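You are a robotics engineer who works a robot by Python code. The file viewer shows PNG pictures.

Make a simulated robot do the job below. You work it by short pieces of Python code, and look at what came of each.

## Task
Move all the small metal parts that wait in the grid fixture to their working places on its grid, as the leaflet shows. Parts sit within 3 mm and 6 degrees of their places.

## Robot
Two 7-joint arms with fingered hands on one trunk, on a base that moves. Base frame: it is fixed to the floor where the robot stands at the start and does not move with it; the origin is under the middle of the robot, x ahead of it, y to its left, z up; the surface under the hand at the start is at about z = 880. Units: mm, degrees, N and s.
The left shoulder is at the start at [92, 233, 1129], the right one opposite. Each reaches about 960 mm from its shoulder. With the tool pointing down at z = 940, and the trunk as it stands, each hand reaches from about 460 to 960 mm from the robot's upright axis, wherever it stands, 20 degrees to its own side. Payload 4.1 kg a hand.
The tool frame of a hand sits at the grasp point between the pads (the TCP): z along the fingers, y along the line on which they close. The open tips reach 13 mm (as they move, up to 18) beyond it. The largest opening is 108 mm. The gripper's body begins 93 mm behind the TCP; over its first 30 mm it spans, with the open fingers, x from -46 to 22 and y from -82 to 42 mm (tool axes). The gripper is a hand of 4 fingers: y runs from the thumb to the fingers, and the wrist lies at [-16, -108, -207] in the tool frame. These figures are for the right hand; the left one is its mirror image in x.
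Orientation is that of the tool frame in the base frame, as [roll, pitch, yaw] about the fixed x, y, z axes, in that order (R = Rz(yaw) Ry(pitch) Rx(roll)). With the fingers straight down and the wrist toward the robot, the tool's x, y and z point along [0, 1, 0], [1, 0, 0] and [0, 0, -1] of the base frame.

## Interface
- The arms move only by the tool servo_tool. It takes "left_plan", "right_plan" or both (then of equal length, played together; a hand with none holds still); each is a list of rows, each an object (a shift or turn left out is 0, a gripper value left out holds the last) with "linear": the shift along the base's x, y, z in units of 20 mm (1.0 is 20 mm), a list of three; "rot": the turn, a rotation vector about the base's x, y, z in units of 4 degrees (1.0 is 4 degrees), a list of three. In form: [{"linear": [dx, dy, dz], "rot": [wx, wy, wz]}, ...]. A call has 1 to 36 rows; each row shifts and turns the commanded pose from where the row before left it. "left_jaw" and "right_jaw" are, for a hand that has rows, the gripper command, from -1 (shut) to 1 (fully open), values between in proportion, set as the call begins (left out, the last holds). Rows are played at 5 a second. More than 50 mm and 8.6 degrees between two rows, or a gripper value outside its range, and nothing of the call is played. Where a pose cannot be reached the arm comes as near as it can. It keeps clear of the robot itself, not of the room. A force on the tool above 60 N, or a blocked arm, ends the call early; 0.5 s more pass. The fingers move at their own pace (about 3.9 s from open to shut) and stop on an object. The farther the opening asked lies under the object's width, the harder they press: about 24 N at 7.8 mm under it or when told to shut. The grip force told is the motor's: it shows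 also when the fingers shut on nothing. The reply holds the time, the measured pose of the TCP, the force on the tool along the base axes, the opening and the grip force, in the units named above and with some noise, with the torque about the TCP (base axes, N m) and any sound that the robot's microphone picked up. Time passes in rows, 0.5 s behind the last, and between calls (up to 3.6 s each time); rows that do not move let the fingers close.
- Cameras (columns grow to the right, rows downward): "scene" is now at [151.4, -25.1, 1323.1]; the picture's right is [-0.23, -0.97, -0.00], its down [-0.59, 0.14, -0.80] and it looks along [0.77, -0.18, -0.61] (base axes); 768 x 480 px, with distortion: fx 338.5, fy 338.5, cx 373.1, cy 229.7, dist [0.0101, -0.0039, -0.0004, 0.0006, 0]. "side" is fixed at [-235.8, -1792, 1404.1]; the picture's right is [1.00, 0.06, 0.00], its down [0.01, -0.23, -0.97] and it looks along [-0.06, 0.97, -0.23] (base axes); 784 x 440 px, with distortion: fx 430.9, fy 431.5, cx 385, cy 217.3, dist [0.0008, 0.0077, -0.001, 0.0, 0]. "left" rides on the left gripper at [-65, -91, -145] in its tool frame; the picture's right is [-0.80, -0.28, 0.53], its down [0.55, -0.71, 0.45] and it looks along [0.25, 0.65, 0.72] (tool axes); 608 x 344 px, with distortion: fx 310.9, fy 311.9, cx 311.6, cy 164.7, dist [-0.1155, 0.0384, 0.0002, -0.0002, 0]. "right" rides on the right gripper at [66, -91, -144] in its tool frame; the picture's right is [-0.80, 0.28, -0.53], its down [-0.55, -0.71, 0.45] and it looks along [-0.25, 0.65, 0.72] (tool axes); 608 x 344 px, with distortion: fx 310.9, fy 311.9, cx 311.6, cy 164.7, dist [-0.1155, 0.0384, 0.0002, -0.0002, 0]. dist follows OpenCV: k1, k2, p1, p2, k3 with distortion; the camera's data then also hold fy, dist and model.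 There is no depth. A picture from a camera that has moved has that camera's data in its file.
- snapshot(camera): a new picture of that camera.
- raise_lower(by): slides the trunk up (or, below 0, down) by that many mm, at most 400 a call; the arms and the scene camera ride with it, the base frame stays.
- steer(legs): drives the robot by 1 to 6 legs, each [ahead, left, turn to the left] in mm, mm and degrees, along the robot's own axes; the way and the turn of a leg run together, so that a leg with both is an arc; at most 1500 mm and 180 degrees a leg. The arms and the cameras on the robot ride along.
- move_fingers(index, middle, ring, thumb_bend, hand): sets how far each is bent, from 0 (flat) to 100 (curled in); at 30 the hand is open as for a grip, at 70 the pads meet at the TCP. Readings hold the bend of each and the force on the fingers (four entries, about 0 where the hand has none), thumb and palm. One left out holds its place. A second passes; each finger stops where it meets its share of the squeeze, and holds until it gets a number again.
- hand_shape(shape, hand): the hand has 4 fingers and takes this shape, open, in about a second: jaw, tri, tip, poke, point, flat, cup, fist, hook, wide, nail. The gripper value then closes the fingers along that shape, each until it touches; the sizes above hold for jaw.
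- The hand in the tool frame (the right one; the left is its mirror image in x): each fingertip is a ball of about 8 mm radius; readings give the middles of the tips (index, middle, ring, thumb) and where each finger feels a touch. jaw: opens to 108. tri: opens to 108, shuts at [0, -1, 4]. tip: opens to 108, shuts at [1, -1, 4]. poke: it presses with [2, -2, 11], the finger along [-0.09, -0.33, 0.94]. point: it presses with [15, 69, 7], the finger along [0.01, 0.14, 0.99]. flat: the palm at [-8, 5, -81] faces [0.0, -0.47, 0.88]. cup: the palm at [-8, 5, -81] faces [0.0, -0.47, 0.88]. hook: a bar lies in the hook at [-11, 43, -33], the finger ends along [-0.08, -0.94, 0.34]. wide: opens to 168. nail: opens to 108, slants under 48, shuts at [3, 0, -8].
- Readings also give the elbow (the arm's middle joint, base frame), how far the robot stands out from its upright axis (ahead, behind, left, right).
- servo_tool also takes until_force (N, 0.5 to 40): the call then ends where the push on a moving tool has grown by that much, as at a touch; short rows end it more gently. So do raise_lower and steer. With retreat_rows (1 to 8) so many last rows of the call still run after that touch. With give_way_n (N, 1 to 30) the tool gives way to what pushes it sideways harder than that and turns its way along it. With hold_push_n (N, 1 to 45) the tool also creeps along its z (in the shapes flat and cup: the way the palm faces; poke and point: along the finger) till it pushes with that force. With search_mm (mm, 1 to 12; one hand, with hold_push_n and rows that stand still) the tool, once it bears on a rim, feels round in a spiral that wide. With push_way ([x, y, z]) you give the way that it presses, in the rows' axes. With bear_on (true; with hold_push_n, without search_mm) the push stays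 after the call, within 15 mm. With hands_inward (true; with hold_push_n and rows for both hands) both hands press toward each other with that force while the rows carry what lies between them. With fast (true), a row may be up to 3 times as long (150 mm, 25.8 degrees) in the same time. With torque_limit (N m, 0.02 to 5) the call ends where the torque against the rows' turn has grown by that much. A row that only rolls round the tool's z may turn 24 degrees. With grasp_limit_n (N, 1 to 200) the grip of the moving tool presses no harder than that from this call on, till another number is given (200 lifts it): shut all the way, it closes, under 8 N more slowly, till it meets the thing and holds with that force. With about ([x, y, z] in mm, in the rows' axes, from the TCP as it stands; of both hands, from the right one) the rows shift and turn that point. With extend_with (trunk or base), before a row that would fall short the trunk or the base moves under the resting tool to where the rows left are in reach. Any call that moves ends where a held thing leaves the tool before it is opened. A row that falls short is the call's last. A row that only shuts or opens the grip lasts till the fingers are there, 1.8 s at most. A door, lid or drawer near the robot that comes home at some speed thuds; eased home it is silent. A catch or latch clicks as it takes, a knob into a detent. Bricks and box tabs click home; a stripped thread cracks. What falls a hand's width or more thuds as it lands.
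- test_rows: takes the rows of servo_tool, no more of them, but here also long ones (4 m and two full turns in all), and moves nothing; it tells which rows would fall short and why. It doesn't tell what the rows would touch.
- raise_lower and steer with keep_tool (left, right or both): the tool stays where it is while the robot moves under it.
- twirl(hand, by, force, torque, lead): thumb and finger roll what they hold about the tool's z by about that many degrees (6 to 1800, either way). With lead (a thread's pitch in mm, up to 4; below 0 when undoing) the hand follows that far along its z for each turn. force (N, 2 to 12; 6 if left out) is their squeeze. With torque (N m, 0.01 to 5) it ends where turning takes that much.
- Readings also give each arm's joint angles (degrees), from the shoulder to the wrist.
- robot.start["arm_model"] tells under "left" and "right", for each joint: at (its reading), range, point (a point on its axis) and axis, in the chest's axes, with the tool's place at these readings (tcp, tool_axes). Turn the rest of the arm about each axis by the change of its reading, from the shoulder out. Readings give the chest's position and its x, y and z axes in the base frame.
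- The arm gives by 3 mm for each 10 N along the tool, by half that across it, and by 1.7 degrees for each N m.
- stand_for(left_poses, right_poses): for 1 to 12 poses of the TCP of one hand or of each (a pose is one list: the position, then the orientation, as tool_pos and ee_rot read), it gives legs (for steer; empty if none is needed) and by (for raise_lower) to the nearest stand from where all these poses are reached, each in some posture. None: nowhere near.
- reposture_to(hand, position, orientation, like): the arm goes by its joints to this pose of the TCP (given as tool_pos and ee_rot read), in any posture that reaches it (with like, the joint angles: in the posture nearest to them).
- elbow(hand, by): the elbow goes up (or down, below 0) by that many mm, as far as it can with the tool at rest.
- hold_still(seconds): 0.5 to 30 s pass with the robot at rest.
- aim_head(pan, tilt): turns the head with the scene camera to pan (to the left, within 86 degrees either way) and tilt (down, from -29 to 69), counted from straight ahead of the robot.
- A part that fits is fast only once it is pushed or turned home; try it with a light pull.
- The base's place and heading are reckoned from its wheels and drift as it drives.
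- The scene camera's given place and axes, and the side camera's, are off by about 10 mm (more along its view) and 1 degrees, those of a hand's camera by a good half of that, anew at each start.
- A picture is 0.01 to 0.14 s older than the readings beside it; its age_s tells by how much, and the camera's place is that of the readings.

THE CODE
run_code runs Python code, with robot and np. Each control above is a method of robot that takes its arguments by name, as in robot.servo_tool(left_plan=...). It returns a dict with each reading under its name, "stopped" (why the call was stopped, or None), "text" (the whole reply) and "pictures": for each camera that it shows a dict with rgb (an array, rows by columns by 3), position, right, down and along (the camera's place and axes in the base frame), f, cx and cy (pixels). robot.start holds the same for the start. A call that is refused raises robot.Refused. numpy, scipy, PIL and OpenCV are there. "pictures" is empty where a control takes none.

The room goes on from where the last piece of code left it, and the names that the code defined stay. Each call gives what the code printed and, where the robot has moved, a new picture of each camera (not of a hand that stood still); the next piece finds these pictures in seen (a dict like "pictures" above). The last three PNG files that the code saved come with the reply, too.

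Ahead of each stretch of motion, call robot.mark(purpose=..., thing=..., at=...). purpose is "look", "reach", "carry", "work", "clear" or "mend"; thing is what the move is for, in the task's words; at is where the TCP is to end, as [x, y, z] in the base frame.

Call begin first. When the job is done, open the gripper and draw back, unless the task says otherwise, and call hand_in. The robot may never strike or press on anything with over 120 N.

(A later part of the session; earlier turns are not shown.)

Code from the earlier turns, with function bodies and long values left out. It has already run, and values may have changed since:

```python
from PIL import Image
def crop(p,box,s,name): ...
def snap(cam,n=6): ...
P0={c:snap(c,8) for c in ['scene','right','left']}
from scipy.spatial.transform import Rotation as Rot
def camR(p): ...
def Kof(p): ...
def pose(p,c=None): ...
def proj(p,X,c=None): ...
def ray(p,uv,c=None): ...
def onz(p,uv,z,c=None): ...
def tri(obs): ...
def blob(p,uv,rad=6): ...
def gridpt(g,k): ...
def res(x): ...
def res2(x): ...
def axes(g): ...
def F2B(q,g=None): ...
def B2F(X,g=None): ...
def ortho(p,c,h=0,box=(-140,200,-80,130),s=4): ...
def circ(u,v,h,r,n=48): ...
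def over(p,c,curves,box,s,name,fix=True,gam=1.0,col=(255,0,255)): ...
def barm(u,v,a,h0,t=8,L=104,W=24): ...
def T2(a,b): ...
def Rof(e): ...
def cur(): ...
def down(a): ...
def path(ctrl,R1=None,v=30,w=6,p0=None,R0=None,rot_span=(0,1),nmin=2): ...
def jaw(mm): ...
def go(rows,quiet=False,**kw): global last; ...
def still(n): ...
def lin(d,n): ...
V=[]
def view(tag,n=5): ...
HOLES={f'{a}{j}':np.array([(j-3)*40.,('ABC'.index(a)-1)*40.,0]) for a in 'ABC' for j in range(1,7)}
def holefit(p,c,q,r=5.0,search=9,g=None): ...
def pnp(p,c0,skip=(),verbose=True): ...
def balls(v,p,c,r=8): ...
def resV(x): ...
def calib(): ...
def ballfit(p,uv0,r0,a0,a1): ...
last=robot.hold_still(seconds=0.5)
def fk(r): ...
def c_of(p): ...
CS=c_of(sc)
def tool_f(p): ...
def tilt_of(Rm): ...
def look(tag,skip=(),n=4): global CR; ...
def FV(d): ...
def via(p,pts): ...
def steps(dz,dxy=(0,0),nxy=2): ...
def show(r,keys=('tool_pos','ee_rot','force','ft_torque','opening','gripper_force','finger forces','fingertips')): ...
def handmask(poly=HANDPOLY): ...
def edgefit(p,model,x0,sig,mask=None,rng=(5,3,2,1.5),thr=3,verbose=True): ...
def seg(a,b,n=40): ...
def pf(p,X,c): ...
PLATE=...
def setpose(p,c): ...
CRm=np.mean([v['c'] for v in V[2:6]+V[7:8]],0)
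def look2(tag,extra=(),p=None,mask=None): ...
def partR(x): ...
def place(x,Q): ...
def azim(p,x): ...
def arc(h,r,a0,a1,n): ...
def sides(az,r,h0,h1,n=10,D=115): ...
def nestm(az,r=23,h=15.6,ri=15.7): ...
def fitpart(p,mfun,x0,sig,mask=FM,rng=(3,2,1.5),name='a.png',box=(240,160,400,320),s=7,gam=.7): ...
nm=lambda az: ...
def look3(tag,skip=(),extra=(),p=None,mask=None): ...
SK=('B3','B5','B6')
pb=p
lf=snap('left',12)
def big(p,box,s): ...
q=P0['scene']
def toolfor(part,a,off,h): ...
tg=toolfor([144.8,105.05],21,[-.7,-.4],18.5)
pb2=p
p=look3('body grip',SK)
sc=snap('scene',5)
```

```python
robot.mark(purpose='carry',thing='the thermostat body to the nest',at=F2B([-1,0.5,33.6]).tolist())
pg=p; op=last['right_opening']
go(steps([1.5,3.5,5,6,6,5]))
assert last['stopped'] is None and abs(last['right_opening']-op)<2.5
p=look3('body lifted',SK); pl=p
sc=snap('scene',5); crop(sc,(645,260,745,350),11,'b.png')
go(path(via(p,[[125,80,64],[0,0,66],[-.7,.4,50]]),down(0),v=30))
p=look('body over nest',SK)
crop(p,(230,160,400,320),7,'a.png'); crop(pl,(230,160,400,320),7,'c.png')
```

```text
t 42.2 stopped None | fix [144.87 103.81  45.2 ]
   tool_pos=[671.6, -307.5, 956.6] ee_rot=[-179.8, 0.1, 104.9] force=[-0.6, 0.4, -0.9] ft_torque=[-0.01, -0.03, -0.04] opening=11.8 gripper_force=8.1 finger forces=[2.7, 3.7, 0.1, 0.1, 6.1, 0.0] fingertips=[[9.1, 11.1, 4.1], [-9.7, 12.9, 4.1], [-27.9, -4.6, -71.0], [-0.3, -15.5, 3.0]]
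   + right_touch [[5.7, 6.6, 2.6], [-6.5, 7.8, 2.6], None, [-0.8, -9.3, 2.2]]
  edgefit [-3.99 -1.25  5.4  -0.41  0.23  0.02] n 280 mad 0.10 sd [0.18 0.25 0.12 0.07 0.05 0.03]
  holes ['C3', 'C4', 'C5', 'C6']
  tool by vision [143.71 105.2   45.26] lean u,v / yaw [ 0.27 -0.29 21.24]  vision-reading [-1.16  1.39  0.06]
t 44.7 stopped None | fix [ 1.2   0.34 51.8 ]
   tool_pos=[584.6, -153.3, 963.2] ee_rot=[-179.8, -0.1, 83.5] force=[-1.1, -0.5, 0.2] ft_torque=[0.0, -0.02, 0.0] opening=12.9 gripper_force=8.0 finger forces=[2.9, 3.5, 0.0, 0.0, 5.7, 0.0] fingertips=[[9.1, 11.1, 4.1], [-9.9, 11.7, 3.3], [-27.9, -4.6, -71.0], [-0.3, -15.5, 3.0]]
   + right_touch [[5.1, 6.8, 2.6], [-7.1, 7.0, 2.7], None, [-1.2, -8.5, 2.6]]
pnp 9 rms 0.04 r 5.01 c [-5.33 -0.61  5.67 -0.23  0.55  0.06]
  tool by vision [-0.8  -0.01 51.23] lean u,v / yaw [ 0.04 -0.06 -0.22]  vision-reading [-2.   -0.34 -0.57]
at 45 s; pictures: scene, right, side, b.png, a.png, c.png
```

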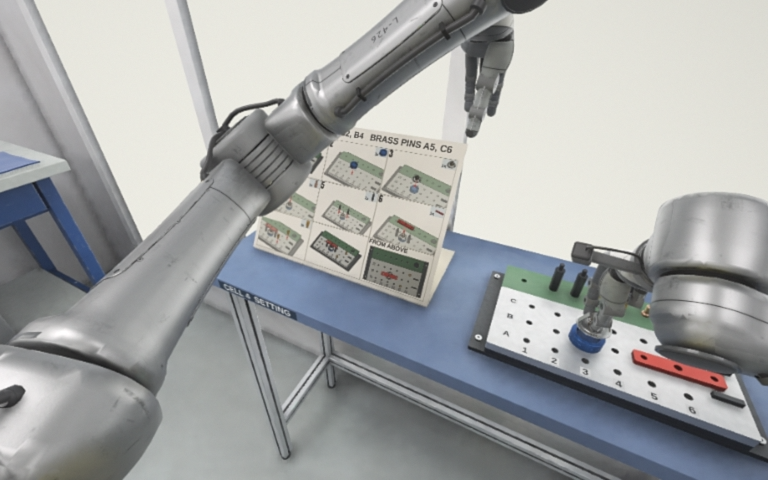

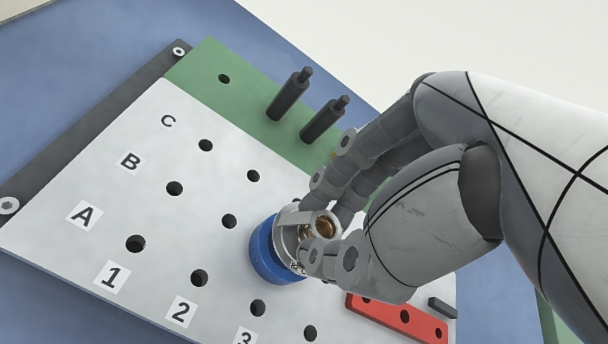

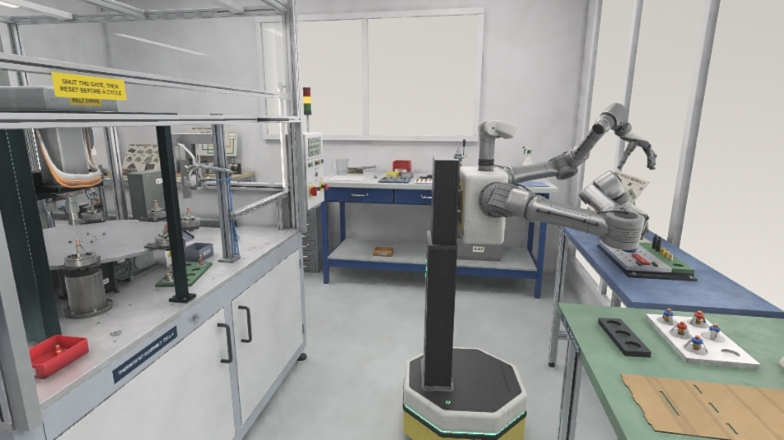

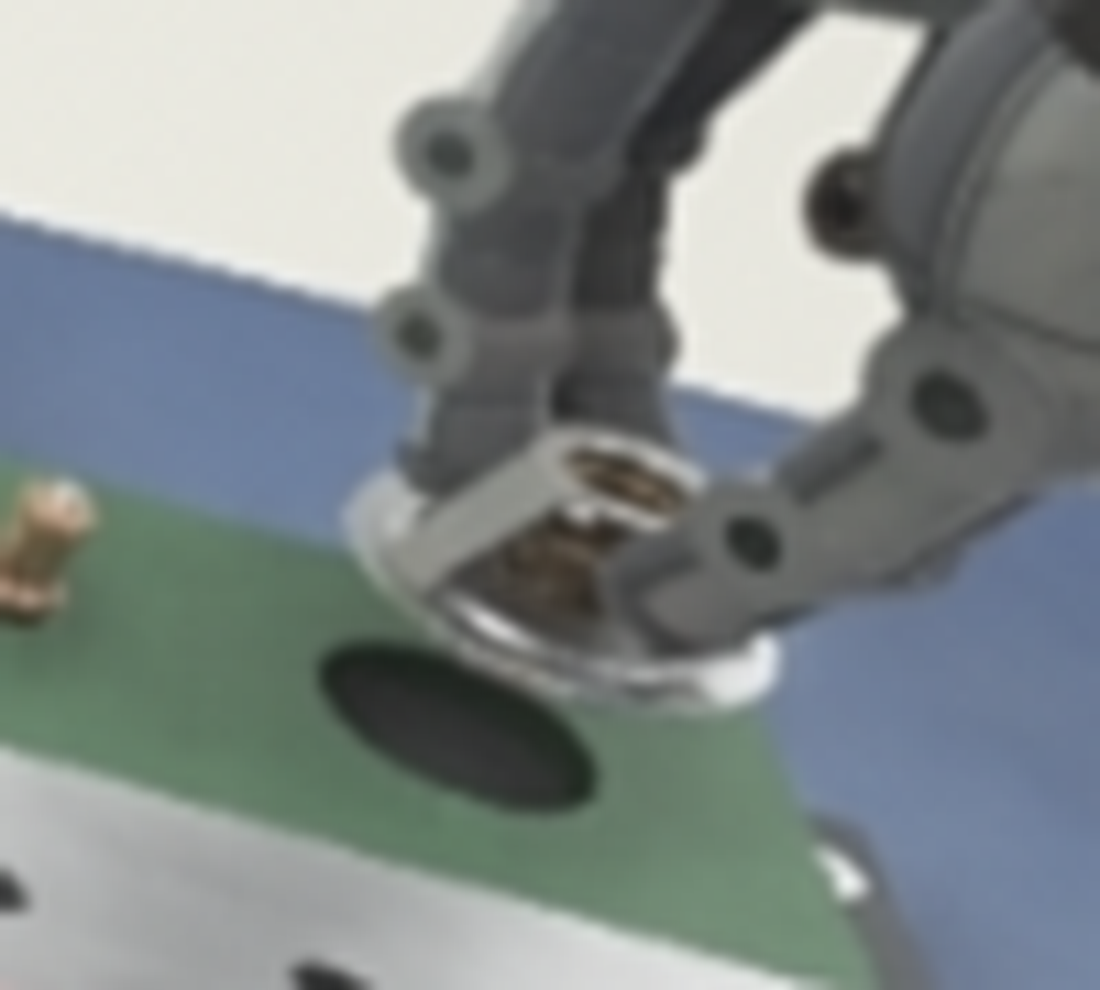

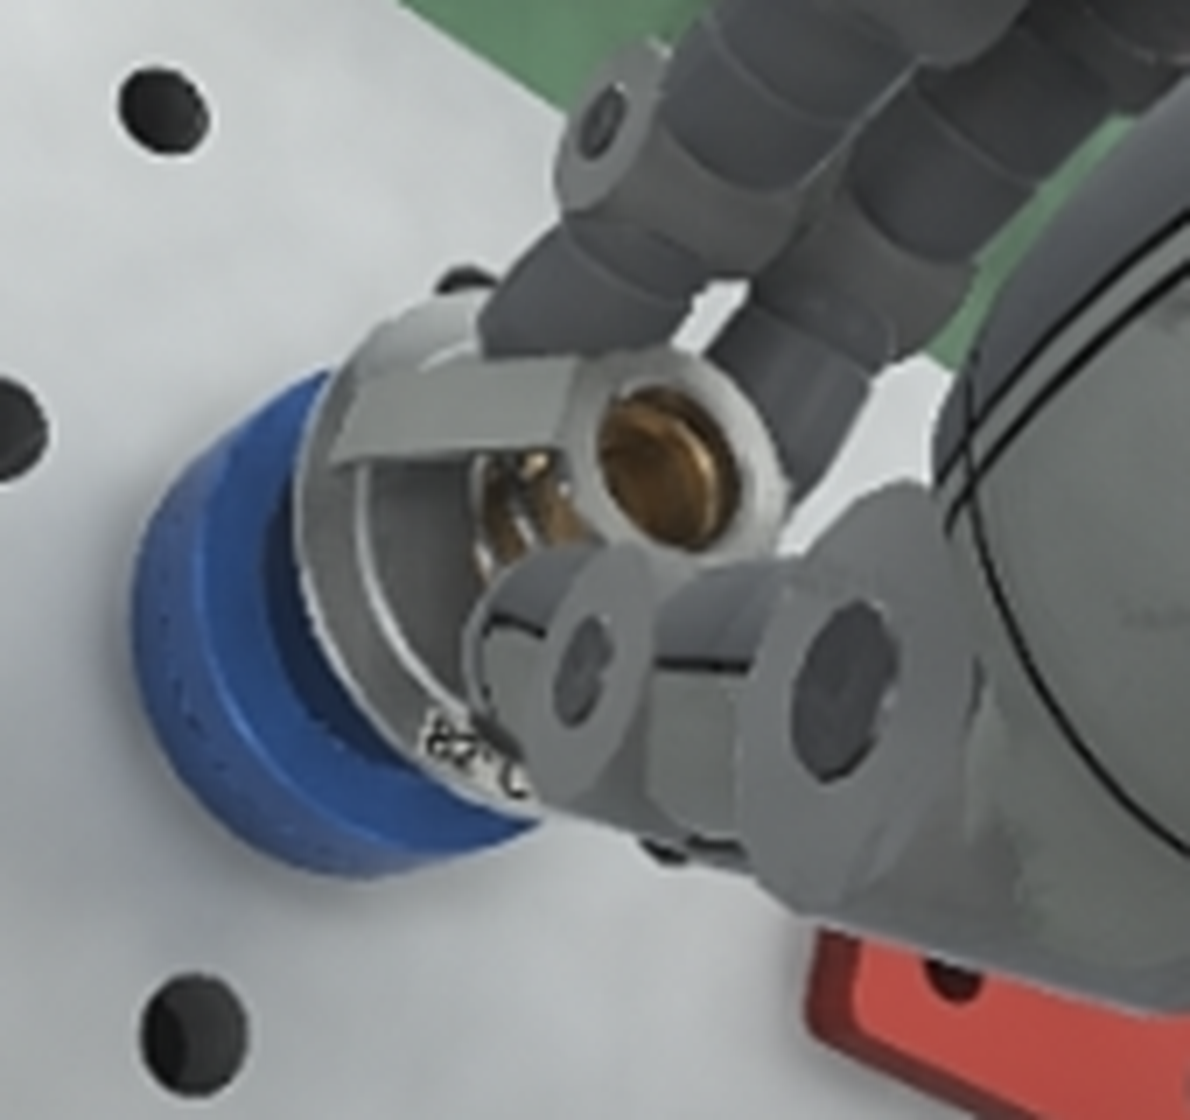

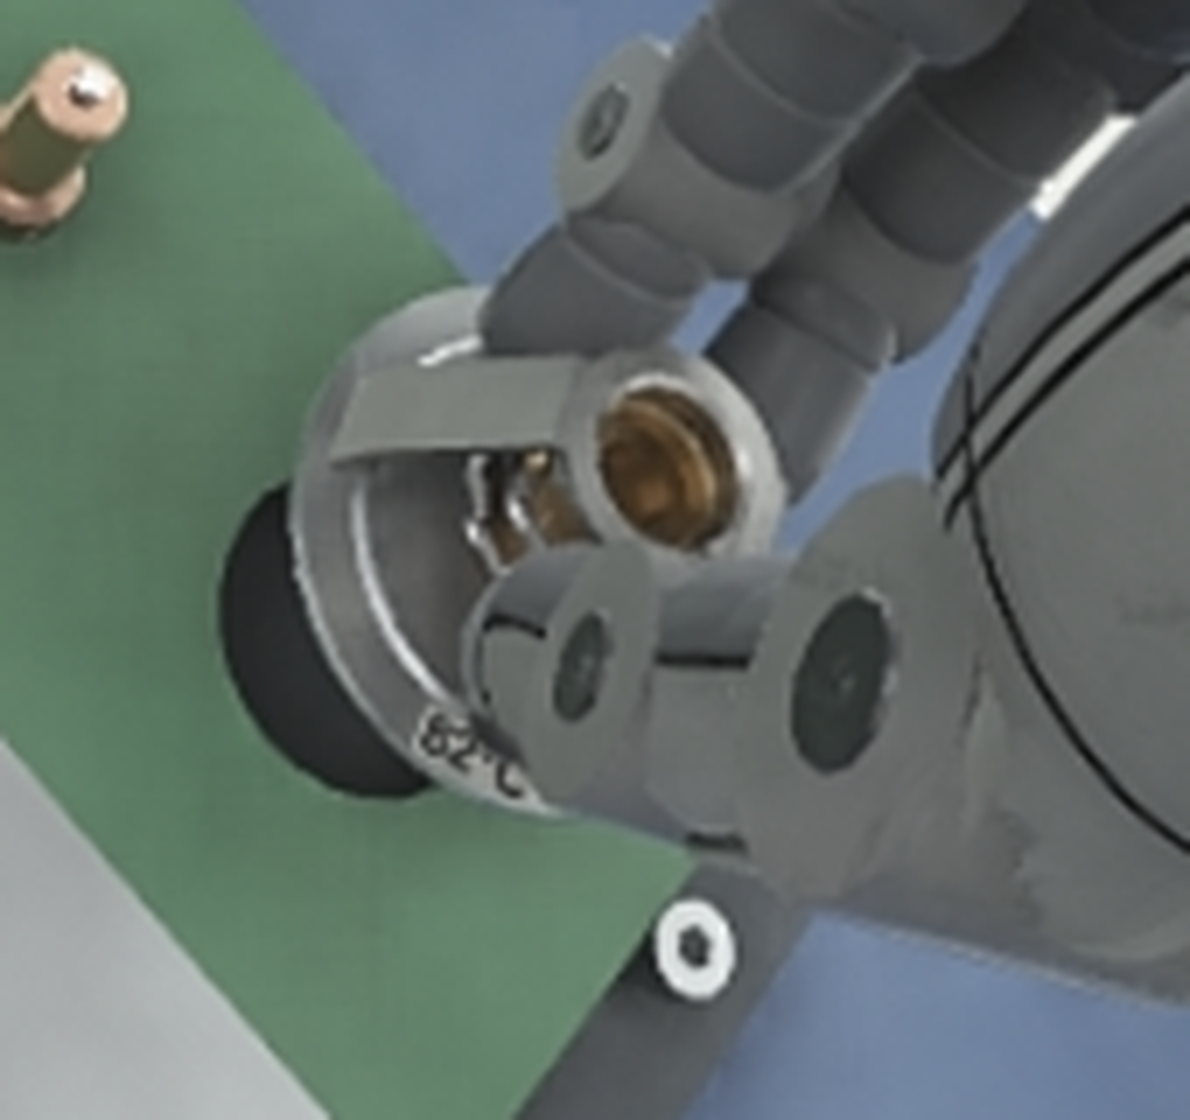

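```python
def partR(x):
    R_=Rot.from_rotvec(np.radians([-x[4],x[3],0]))
    if len(x)>5: R_=R_*Rot.from_rotvec([0,0,np.radians(x[5])])
    return R_.as_matrix()
def bodym(az,d=(23.2,21,10.4,6.9,20.6,10.8,4.0),a0=0):
    az=az-np.radians(a0)
    return [arc(.6,d[0],az-1.9,az+1.4,60),arc(d[1],d[2],az+1.7,az+2*np.pi-1.7,24),arc(d[1],d[3],0,2*np.pi,36)]+[seg([-d[4]+1,s*d[6],3.5],[-d[5]-.7,s*d[6],19.5],20) for s in(1,-1)]
TM=handmask(np.array([(608,60),(420,60),(365,225),(350,238),(303,236),(293,255),(300,270),(320,300),(608,344)]))
TM2=handmask(np.array([(608,60),(420,60),(365,225),(350,242),(335,257),(300,255),(288,275),(300,300),(608,344)]))
xb=fitpart(pb2,lambda az:bodym(az,a0=21),[144.8,105,0,0,0,21],[2,2,.3,1,1,6],TM2,name='b.png')
x=fitpart(p,bodym,[0.5,-.5,p['t'][2]-18.8,0,0,0],[2,2,.5,3,3,6],TM)
xn=edgefit(p,lambda x:[pf(p,arc(.3,22.95,azim(p,[0,0,0])-1.3,azim(p,[0,0,0])+1.3,50)+[x[0],x[1],0],p['c'])],[0,0],np.ones(2)*2)
```

```text
edgefit [144.9  106.28  -0.53   0.11  -2.58  18.92] n 139 mad 0.20 sd [0.06 0.22 0.33 0.3  0.43 0.29]
  in tool [-1.41  1.08 19.74]
  edgefit [ 0.47 -0.61 34.73 -1.57  0.03 -0.51] n 136 mad 0.30 sd [0.12 0.18 0.31 0.47 0.49 0.35]
  in tool [-1.26 -0.58 16.5 ]
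  edgefit [ 0.08 -0.14] n 50 mad 0.10 sd [0.06 0.06]
at 45 s; pictures: b.png, a.png
```

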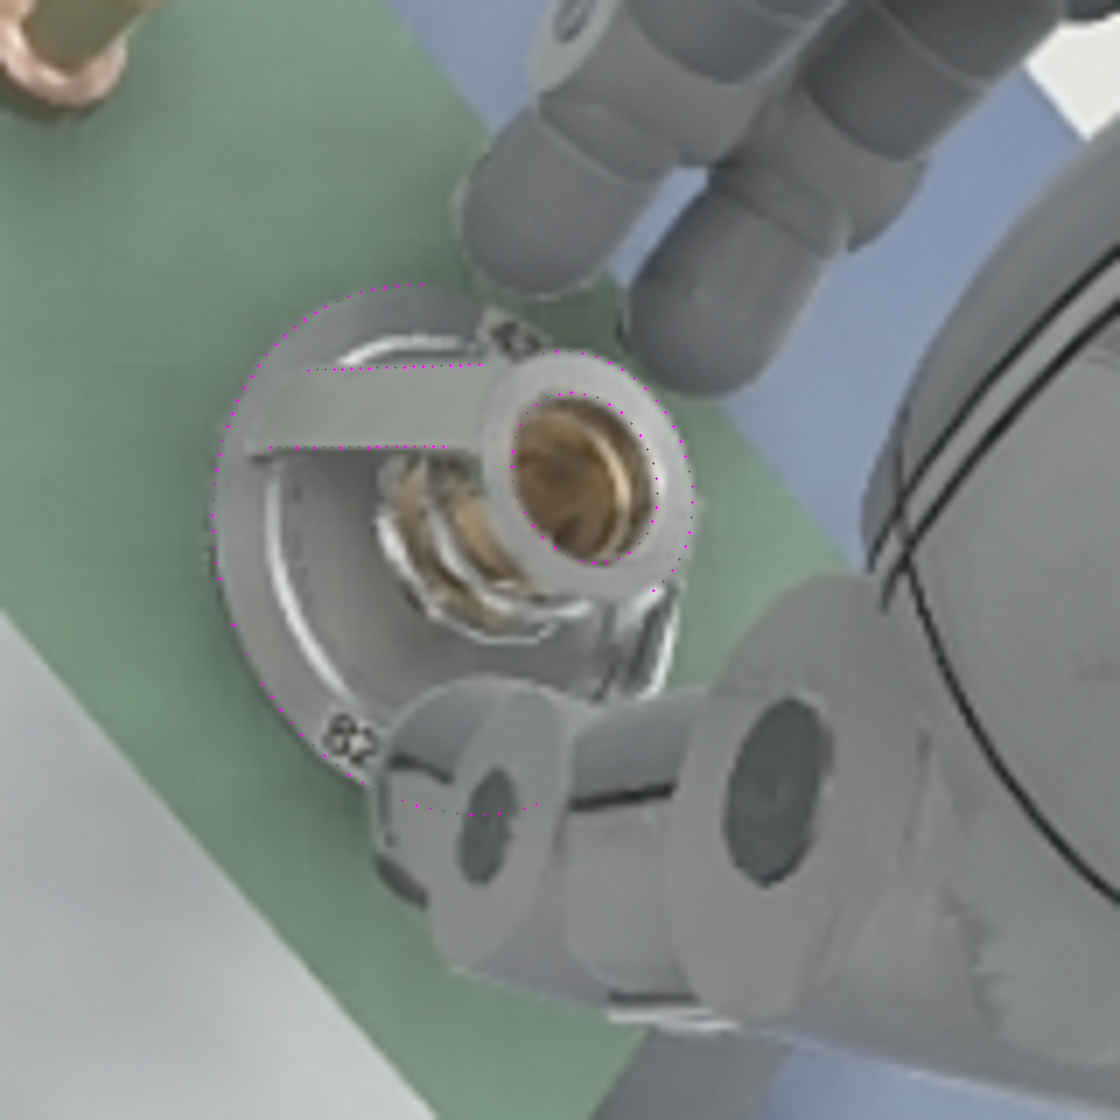

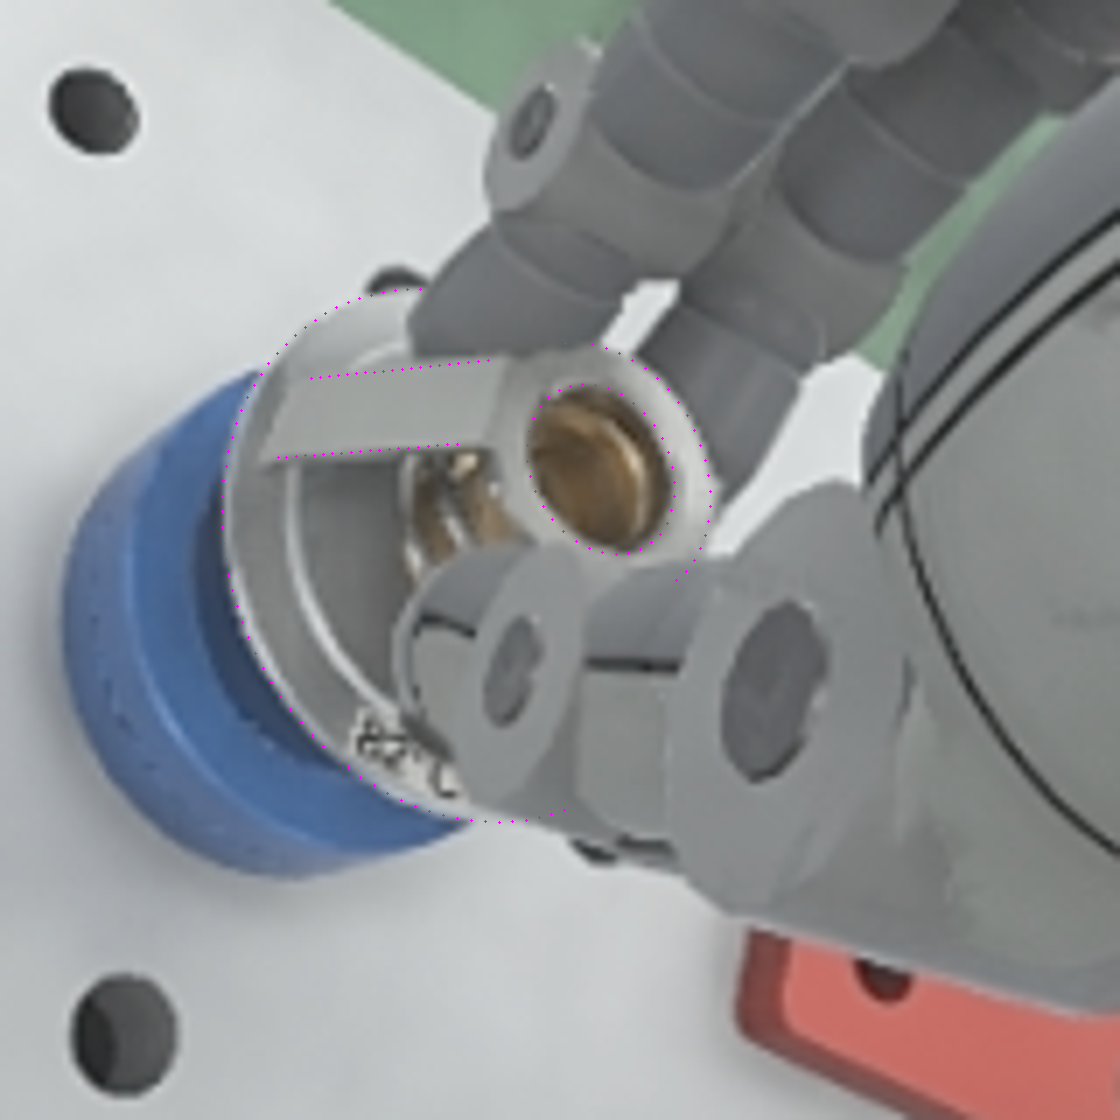

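```python
go(steps([-2,-3,-3]+[-1.5]*7+[-1]*4,(-.5,.25)),until_force=3.5)
p=look('body in',SK)
x=fitpart(p,bodym,[0,0,p['t'][2]-16.7,0,0,0],[2,2,.7,3,3,6],TM)
```

```text
t 47.7 stopped stopped in row 12 (right hand): the force on the tool changed by as much as was asked; the commanded pose now lies on the row's line, as far along as the tool got | fix [-0.17 -0.02 33.6 ]
   tool_pos=[584.4, -151.9, 945.0] ee_rot=[179.6, 0.0, 83.6] force=[-0.1, 0.2, 0.9] ft_torque=[-0.03, -0.03, 0.03] opening=13.4 gripper_force=8.2 finger forces=[2.1, 4.9, 0.1, 0.0, 6.0, 0.0] fingertips=[[9.6, 10.3, 3.2], [-8.9, 12.1, 3.6], [-27.9, -4.6, -71.0], [-0.3, -15.5, 3.0]]
   + right_touch [[6.5, 5.7, 4.3], [-6.5, 6.9, 3.8], None, [-1.8, -9.5, 1.8]]
pnp 9 rms 0.04 r 5.03 c [-5.89 -1.05  6.98 -0.29  0.44 -0.04]
  tool by vision [-1.75  0.35 33.66] lean u,v / yaw [ 0.19  0.48 -0.15]  vision-reading [-1.58  0.37  0.06]
  edgefit [-0.26 -0.78 18.46 -1.12 -1.47 -0.04] n 133 mad 0.36 sd [0.14 0.19 0.31 0.5  0.56 0.35]
  in tool [-1.44 -1.26 15.19]
at 48 s; pictures: scene, right, side, a.png
```

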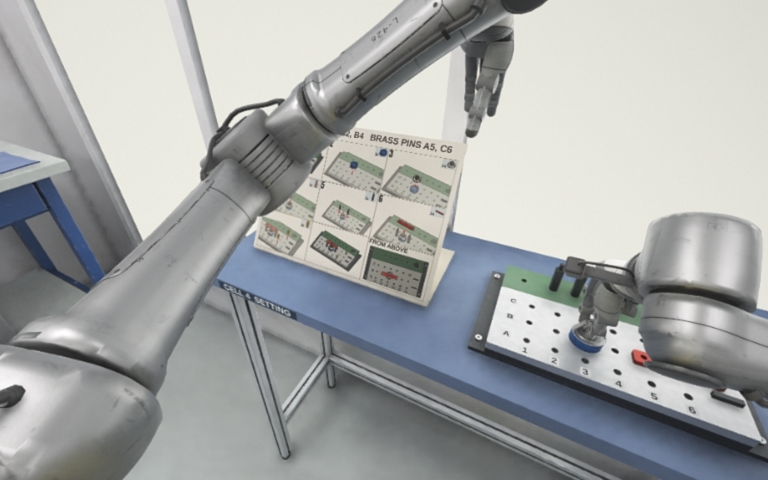

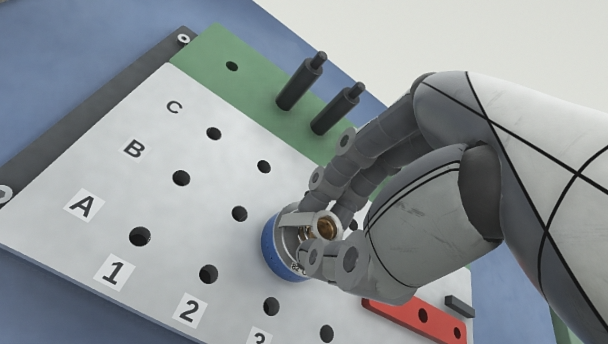

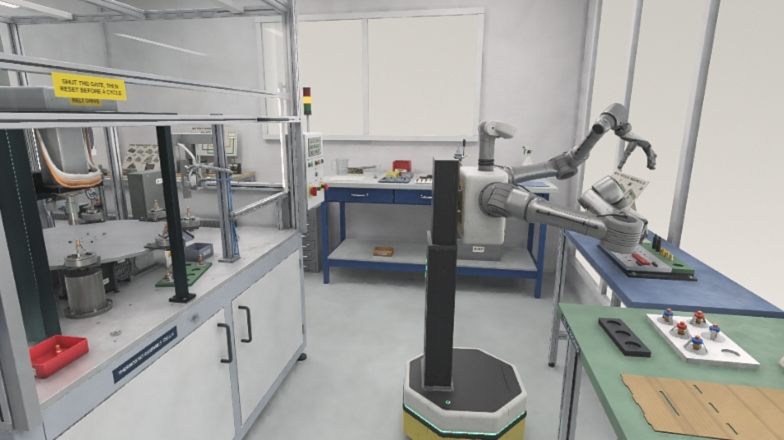

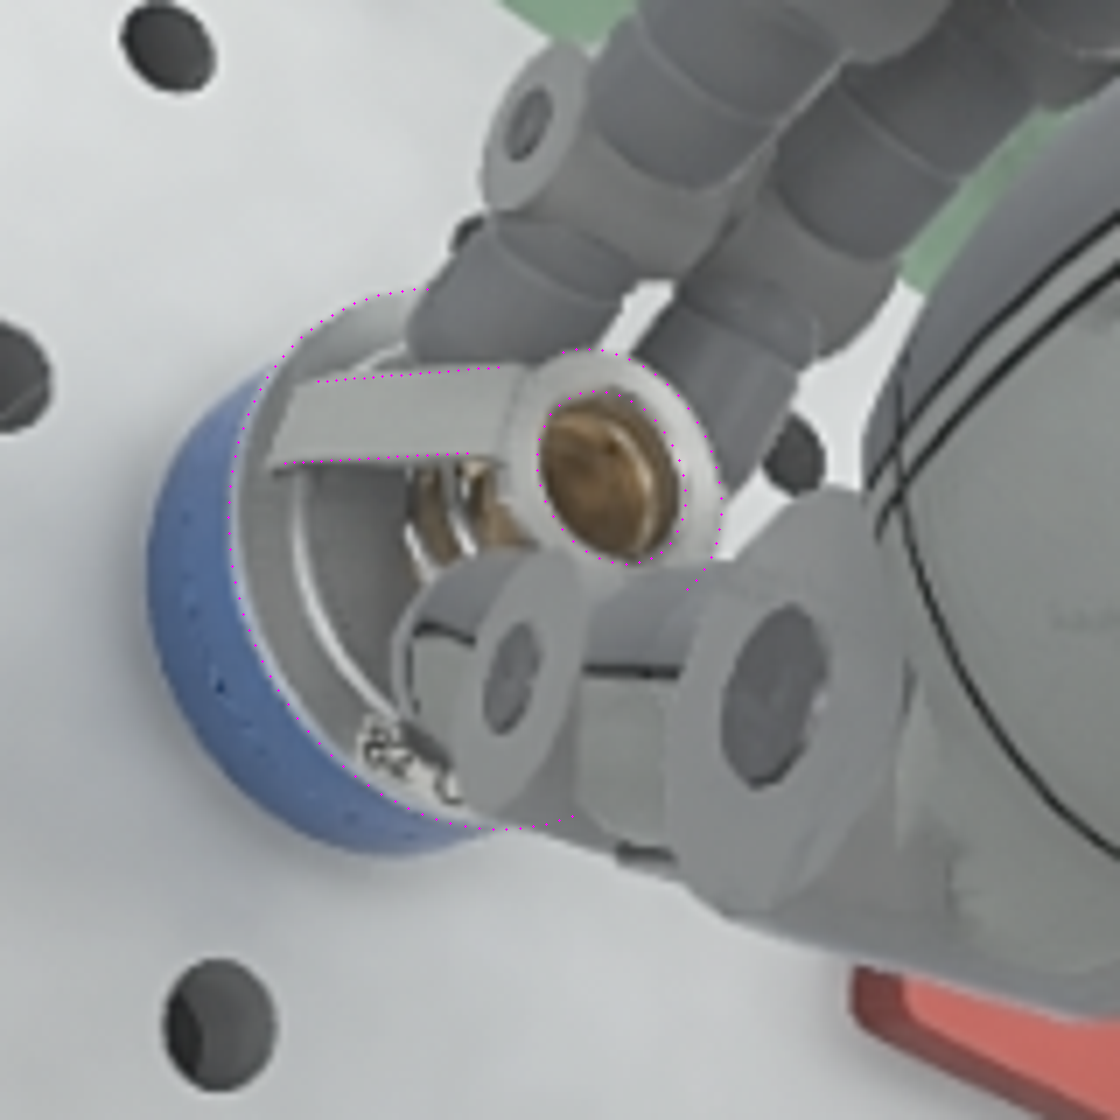

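```python
sc=snap('scene',10); pnp(sc,CS,skip=SK)
a=over(sc,sc['c'],[circ(0,0,0,23),circ(0,0,16.5,23)],(562,315,612,360),14,None,gam=.7)
b=over(sc,sc['c'],[circ(0,0,0,23),circ(-.26,-.78,19.5,23)],(562,315,612,360),14,None,gam=.7)
Image.fromarray(np.hstack([a,b])).save('a.png')
over(p,p['c'],[circ(0.08,-.14,0,23,90),circ(.08,-.14,15,23,90)],(250,190,350,290),12,'b.png',gam=.7)
# joint dims from the views of the body at rest in its pocket
for v,mk in [(V[0],None),(pb,TM2),(pb2,TM2)]:
    v['c']=c_of(v); az=azim(v,[145,105,0])
    edgefit(v,lambda d:[pf(v,arc(0,d[2],az-1.5,az+1.5,50)+[d[0],d[1],0],v['c']),pf(v,arc(d[3],d[2],az+1.6,az+4.7,50)+[d[0],d[1],0],v['c']),pf(v,arc(d[4],d[5],az+1.6,az+4.7,30)+[d[0],d[1],0],v['c']),pf(v,arc(d[4],d[6],0,6.28,40)+[d[0],d[1],0],v['c'])],[145,105,23,2,21,10.4,6.9],np.array([.3,.3,1,1,2,1,1]),mk,rng=(2,1.5))
```

```text
pnp 13 rms 0.03 r 4.55 c [  3.82  -7.13 -12.85   0.04   1.16   0.72]
  edgefit [144.44 106.27  23.47   0.21  19.88  10.68   6.63] n 170 mad 0.10 sd [0.11 0.22 0.15 0.6  0.34 0.14 0.11]
  edgefit [145.32 105.64  23.4    0.32  19.41  10.99   6.93] n 141 mad 0.22 sd [0.1  0.11 0.1  0.39 0.25 0.13 0.07]
  edgefit [145.23 106.11  23.56  -0.2   19.2   10.96   6.9 ] n 136 mad 0.18 sd [0.08 0.15 0.14 0.41 0.22 0.09 0.05]
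at 48 s; pictures: a.png, b.png
```

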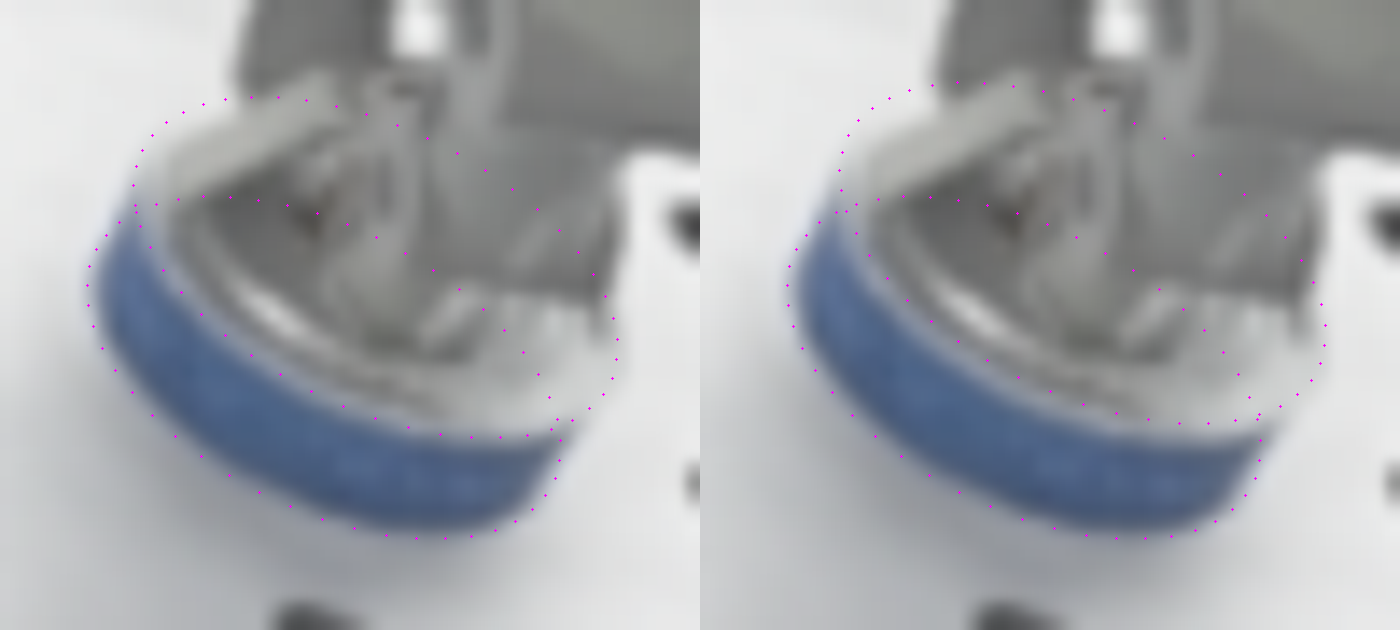

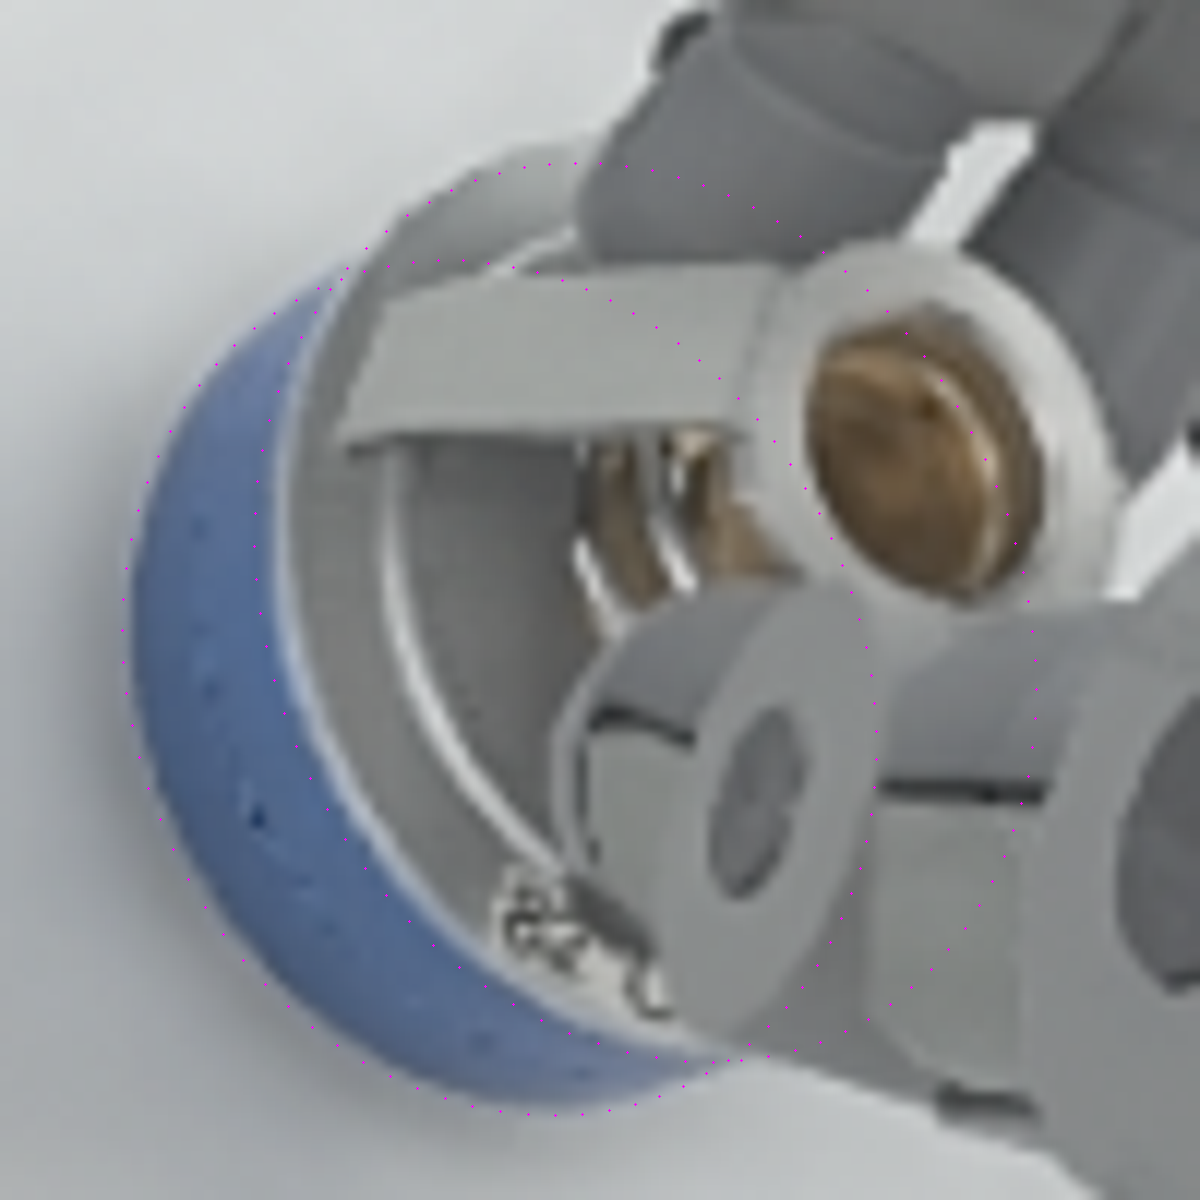

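```python
robot.mark(purpose='clear',thing='the thermostat body',at=F2B([25,30,72]).tolist())
go(still(1),right_jaw=jaw(32))
p=look('body released',SK); pbr=p
go(path(via(p,[[-1.5,.5,62],[25,30,74]]),down(0),v=24))
p=look('after body',SK); pbr2=p
robot.mark(purpose='reach',thing='the copper pin',at=F2B([91,107,17]).tolist())
last=robot.hand_shape(shape='tip',hand='right'); show(last)
go(path(via(p,[[88,102,74],[90.5,106.5,38]]),down(0),v=13),right_jaw=jaw(22))
p=look3('over copper',SK)
crop(pbr,(230,160,400,320),7,'b.png'); crop(p,(230,160,400,320),7,'a.png'); crop(pbr2,(120,150,330,344),6,'c.png')
```

```text
t 49.4 stopped None | fix [-0.18  0.08 33.3 ]
   tool_pos=[584.5, -151.9, 944.7] ee_rot=[179.6, 0.0, 83.6] force=[-0.2, 0.7, -0.6] ft_torque=[0.0, -0.02, -0.03] opening=34.0 gripper_force=0.0 finger forces=[0.0, 0.0, 0.0, 0.0, 0.0, 0.0] fingertips=[[9.4, 24.1, 4.9], [-9.0, 23.6, 4.2], [-27.0, -7.8, -59.6], [-1.6, -25.1, 2.8]]
   + right_mean force [0.12, -0.05, 0.25]
pnp 10 rms 0.03 r 5.02 c [-5.73 -0.88  6.97 -0.3   0.41 -0.01]
  tool by vision [-1.67  0.36 33.34] lean u,v / yaw [ 0.15  0.43 -0.15]  vision-reading [-1.49  0.28  0.04]
t 50.7 stopped None | fix [26.45 30.3  74.  ]
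   tool_pos=[611.6, -181.7, 985.4] ee_rot=[-179.6, -0.2, 83.6] force=[-0.3, 0.4, 0.7] ft_torque=[-0.02, -0.01, -0.03] opening=34.0 gripper_force=0.1 finger forces=[0.0, 0.0, 0.0, 0.1, 0.0, 0.0] fingertips=[[9.4, 24.1, 4.9], [-9.0, 23.6, 4.2], [-27.3, -7.0, -60.4], [-1.6, -25.1, 2.8]]
pnp 10 rms 0.08 r 5.00 c [-5.95 -0.21  6.21 -0.36  0.26  0.03]
  tool by vision [24.82 29.95 73.57] lean u,v / yaw [-0.16 -0.47 -0.16]  vision-reading [-1.63 -0.35 -0.43]
t 51.6 stopped None | fix [26.66 30.23 73.9 ]
   tool_pos=[611.5, -181.9, 985.3] ee_rot=[-179.7, -0.2, 83.5] force=[-0.3, 0.5, -0.2] ft_torque=[0.0, 0.03, 0.02] opening=105.4 gripper_force=0.1 finger forces=[0.1, 0.0, 0.0, 0.0, 0.0, 0.0] fingertips=[[2.0, 62.0, 2.9], [-10.1, -3.9, -45.1], [-27.3, -7.0, -60.4], [-7.8, -60.8, 2.0]]
t 54.8 stopped None | fix [ 91.96 106.39  38.9 ]
   tool_pos=[680.0, -255.2, 950.3] ee_rot=[179.9, -0.1, 83.6] force=[-0.2, 0.2, 0.3] ft_torque=[0.03, 0.0, -0.02] opening=21.7 gripper_force=0.1 finger forces=[0.1, 0.1, 0.0, 0.1, 0.1, 0.0] fingertips=[[-0.3, 19.5, 3.3], [-10.3, -4.1, -50.7], [-27.3, -7.6, -58.7], [-0.6, -19.2, 3.1]]
  edgefit [-4.69 -1.02  6.45 -0.37  0.18  0.03] n 182 mad 0.10 sd [0.24 0.22 0.12 0.06 0.08 0.03]
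  holes ['C3', 'C4']
  tool by vision [ 91.31 107.17  38.55] lean u,v / yaw [ 0.02 -0.02 -0.07]  vision-reading [-0.65  0.78 -0.35]
at 55 s; pictures: scene, right, side, b.png, a.png, c.png
```

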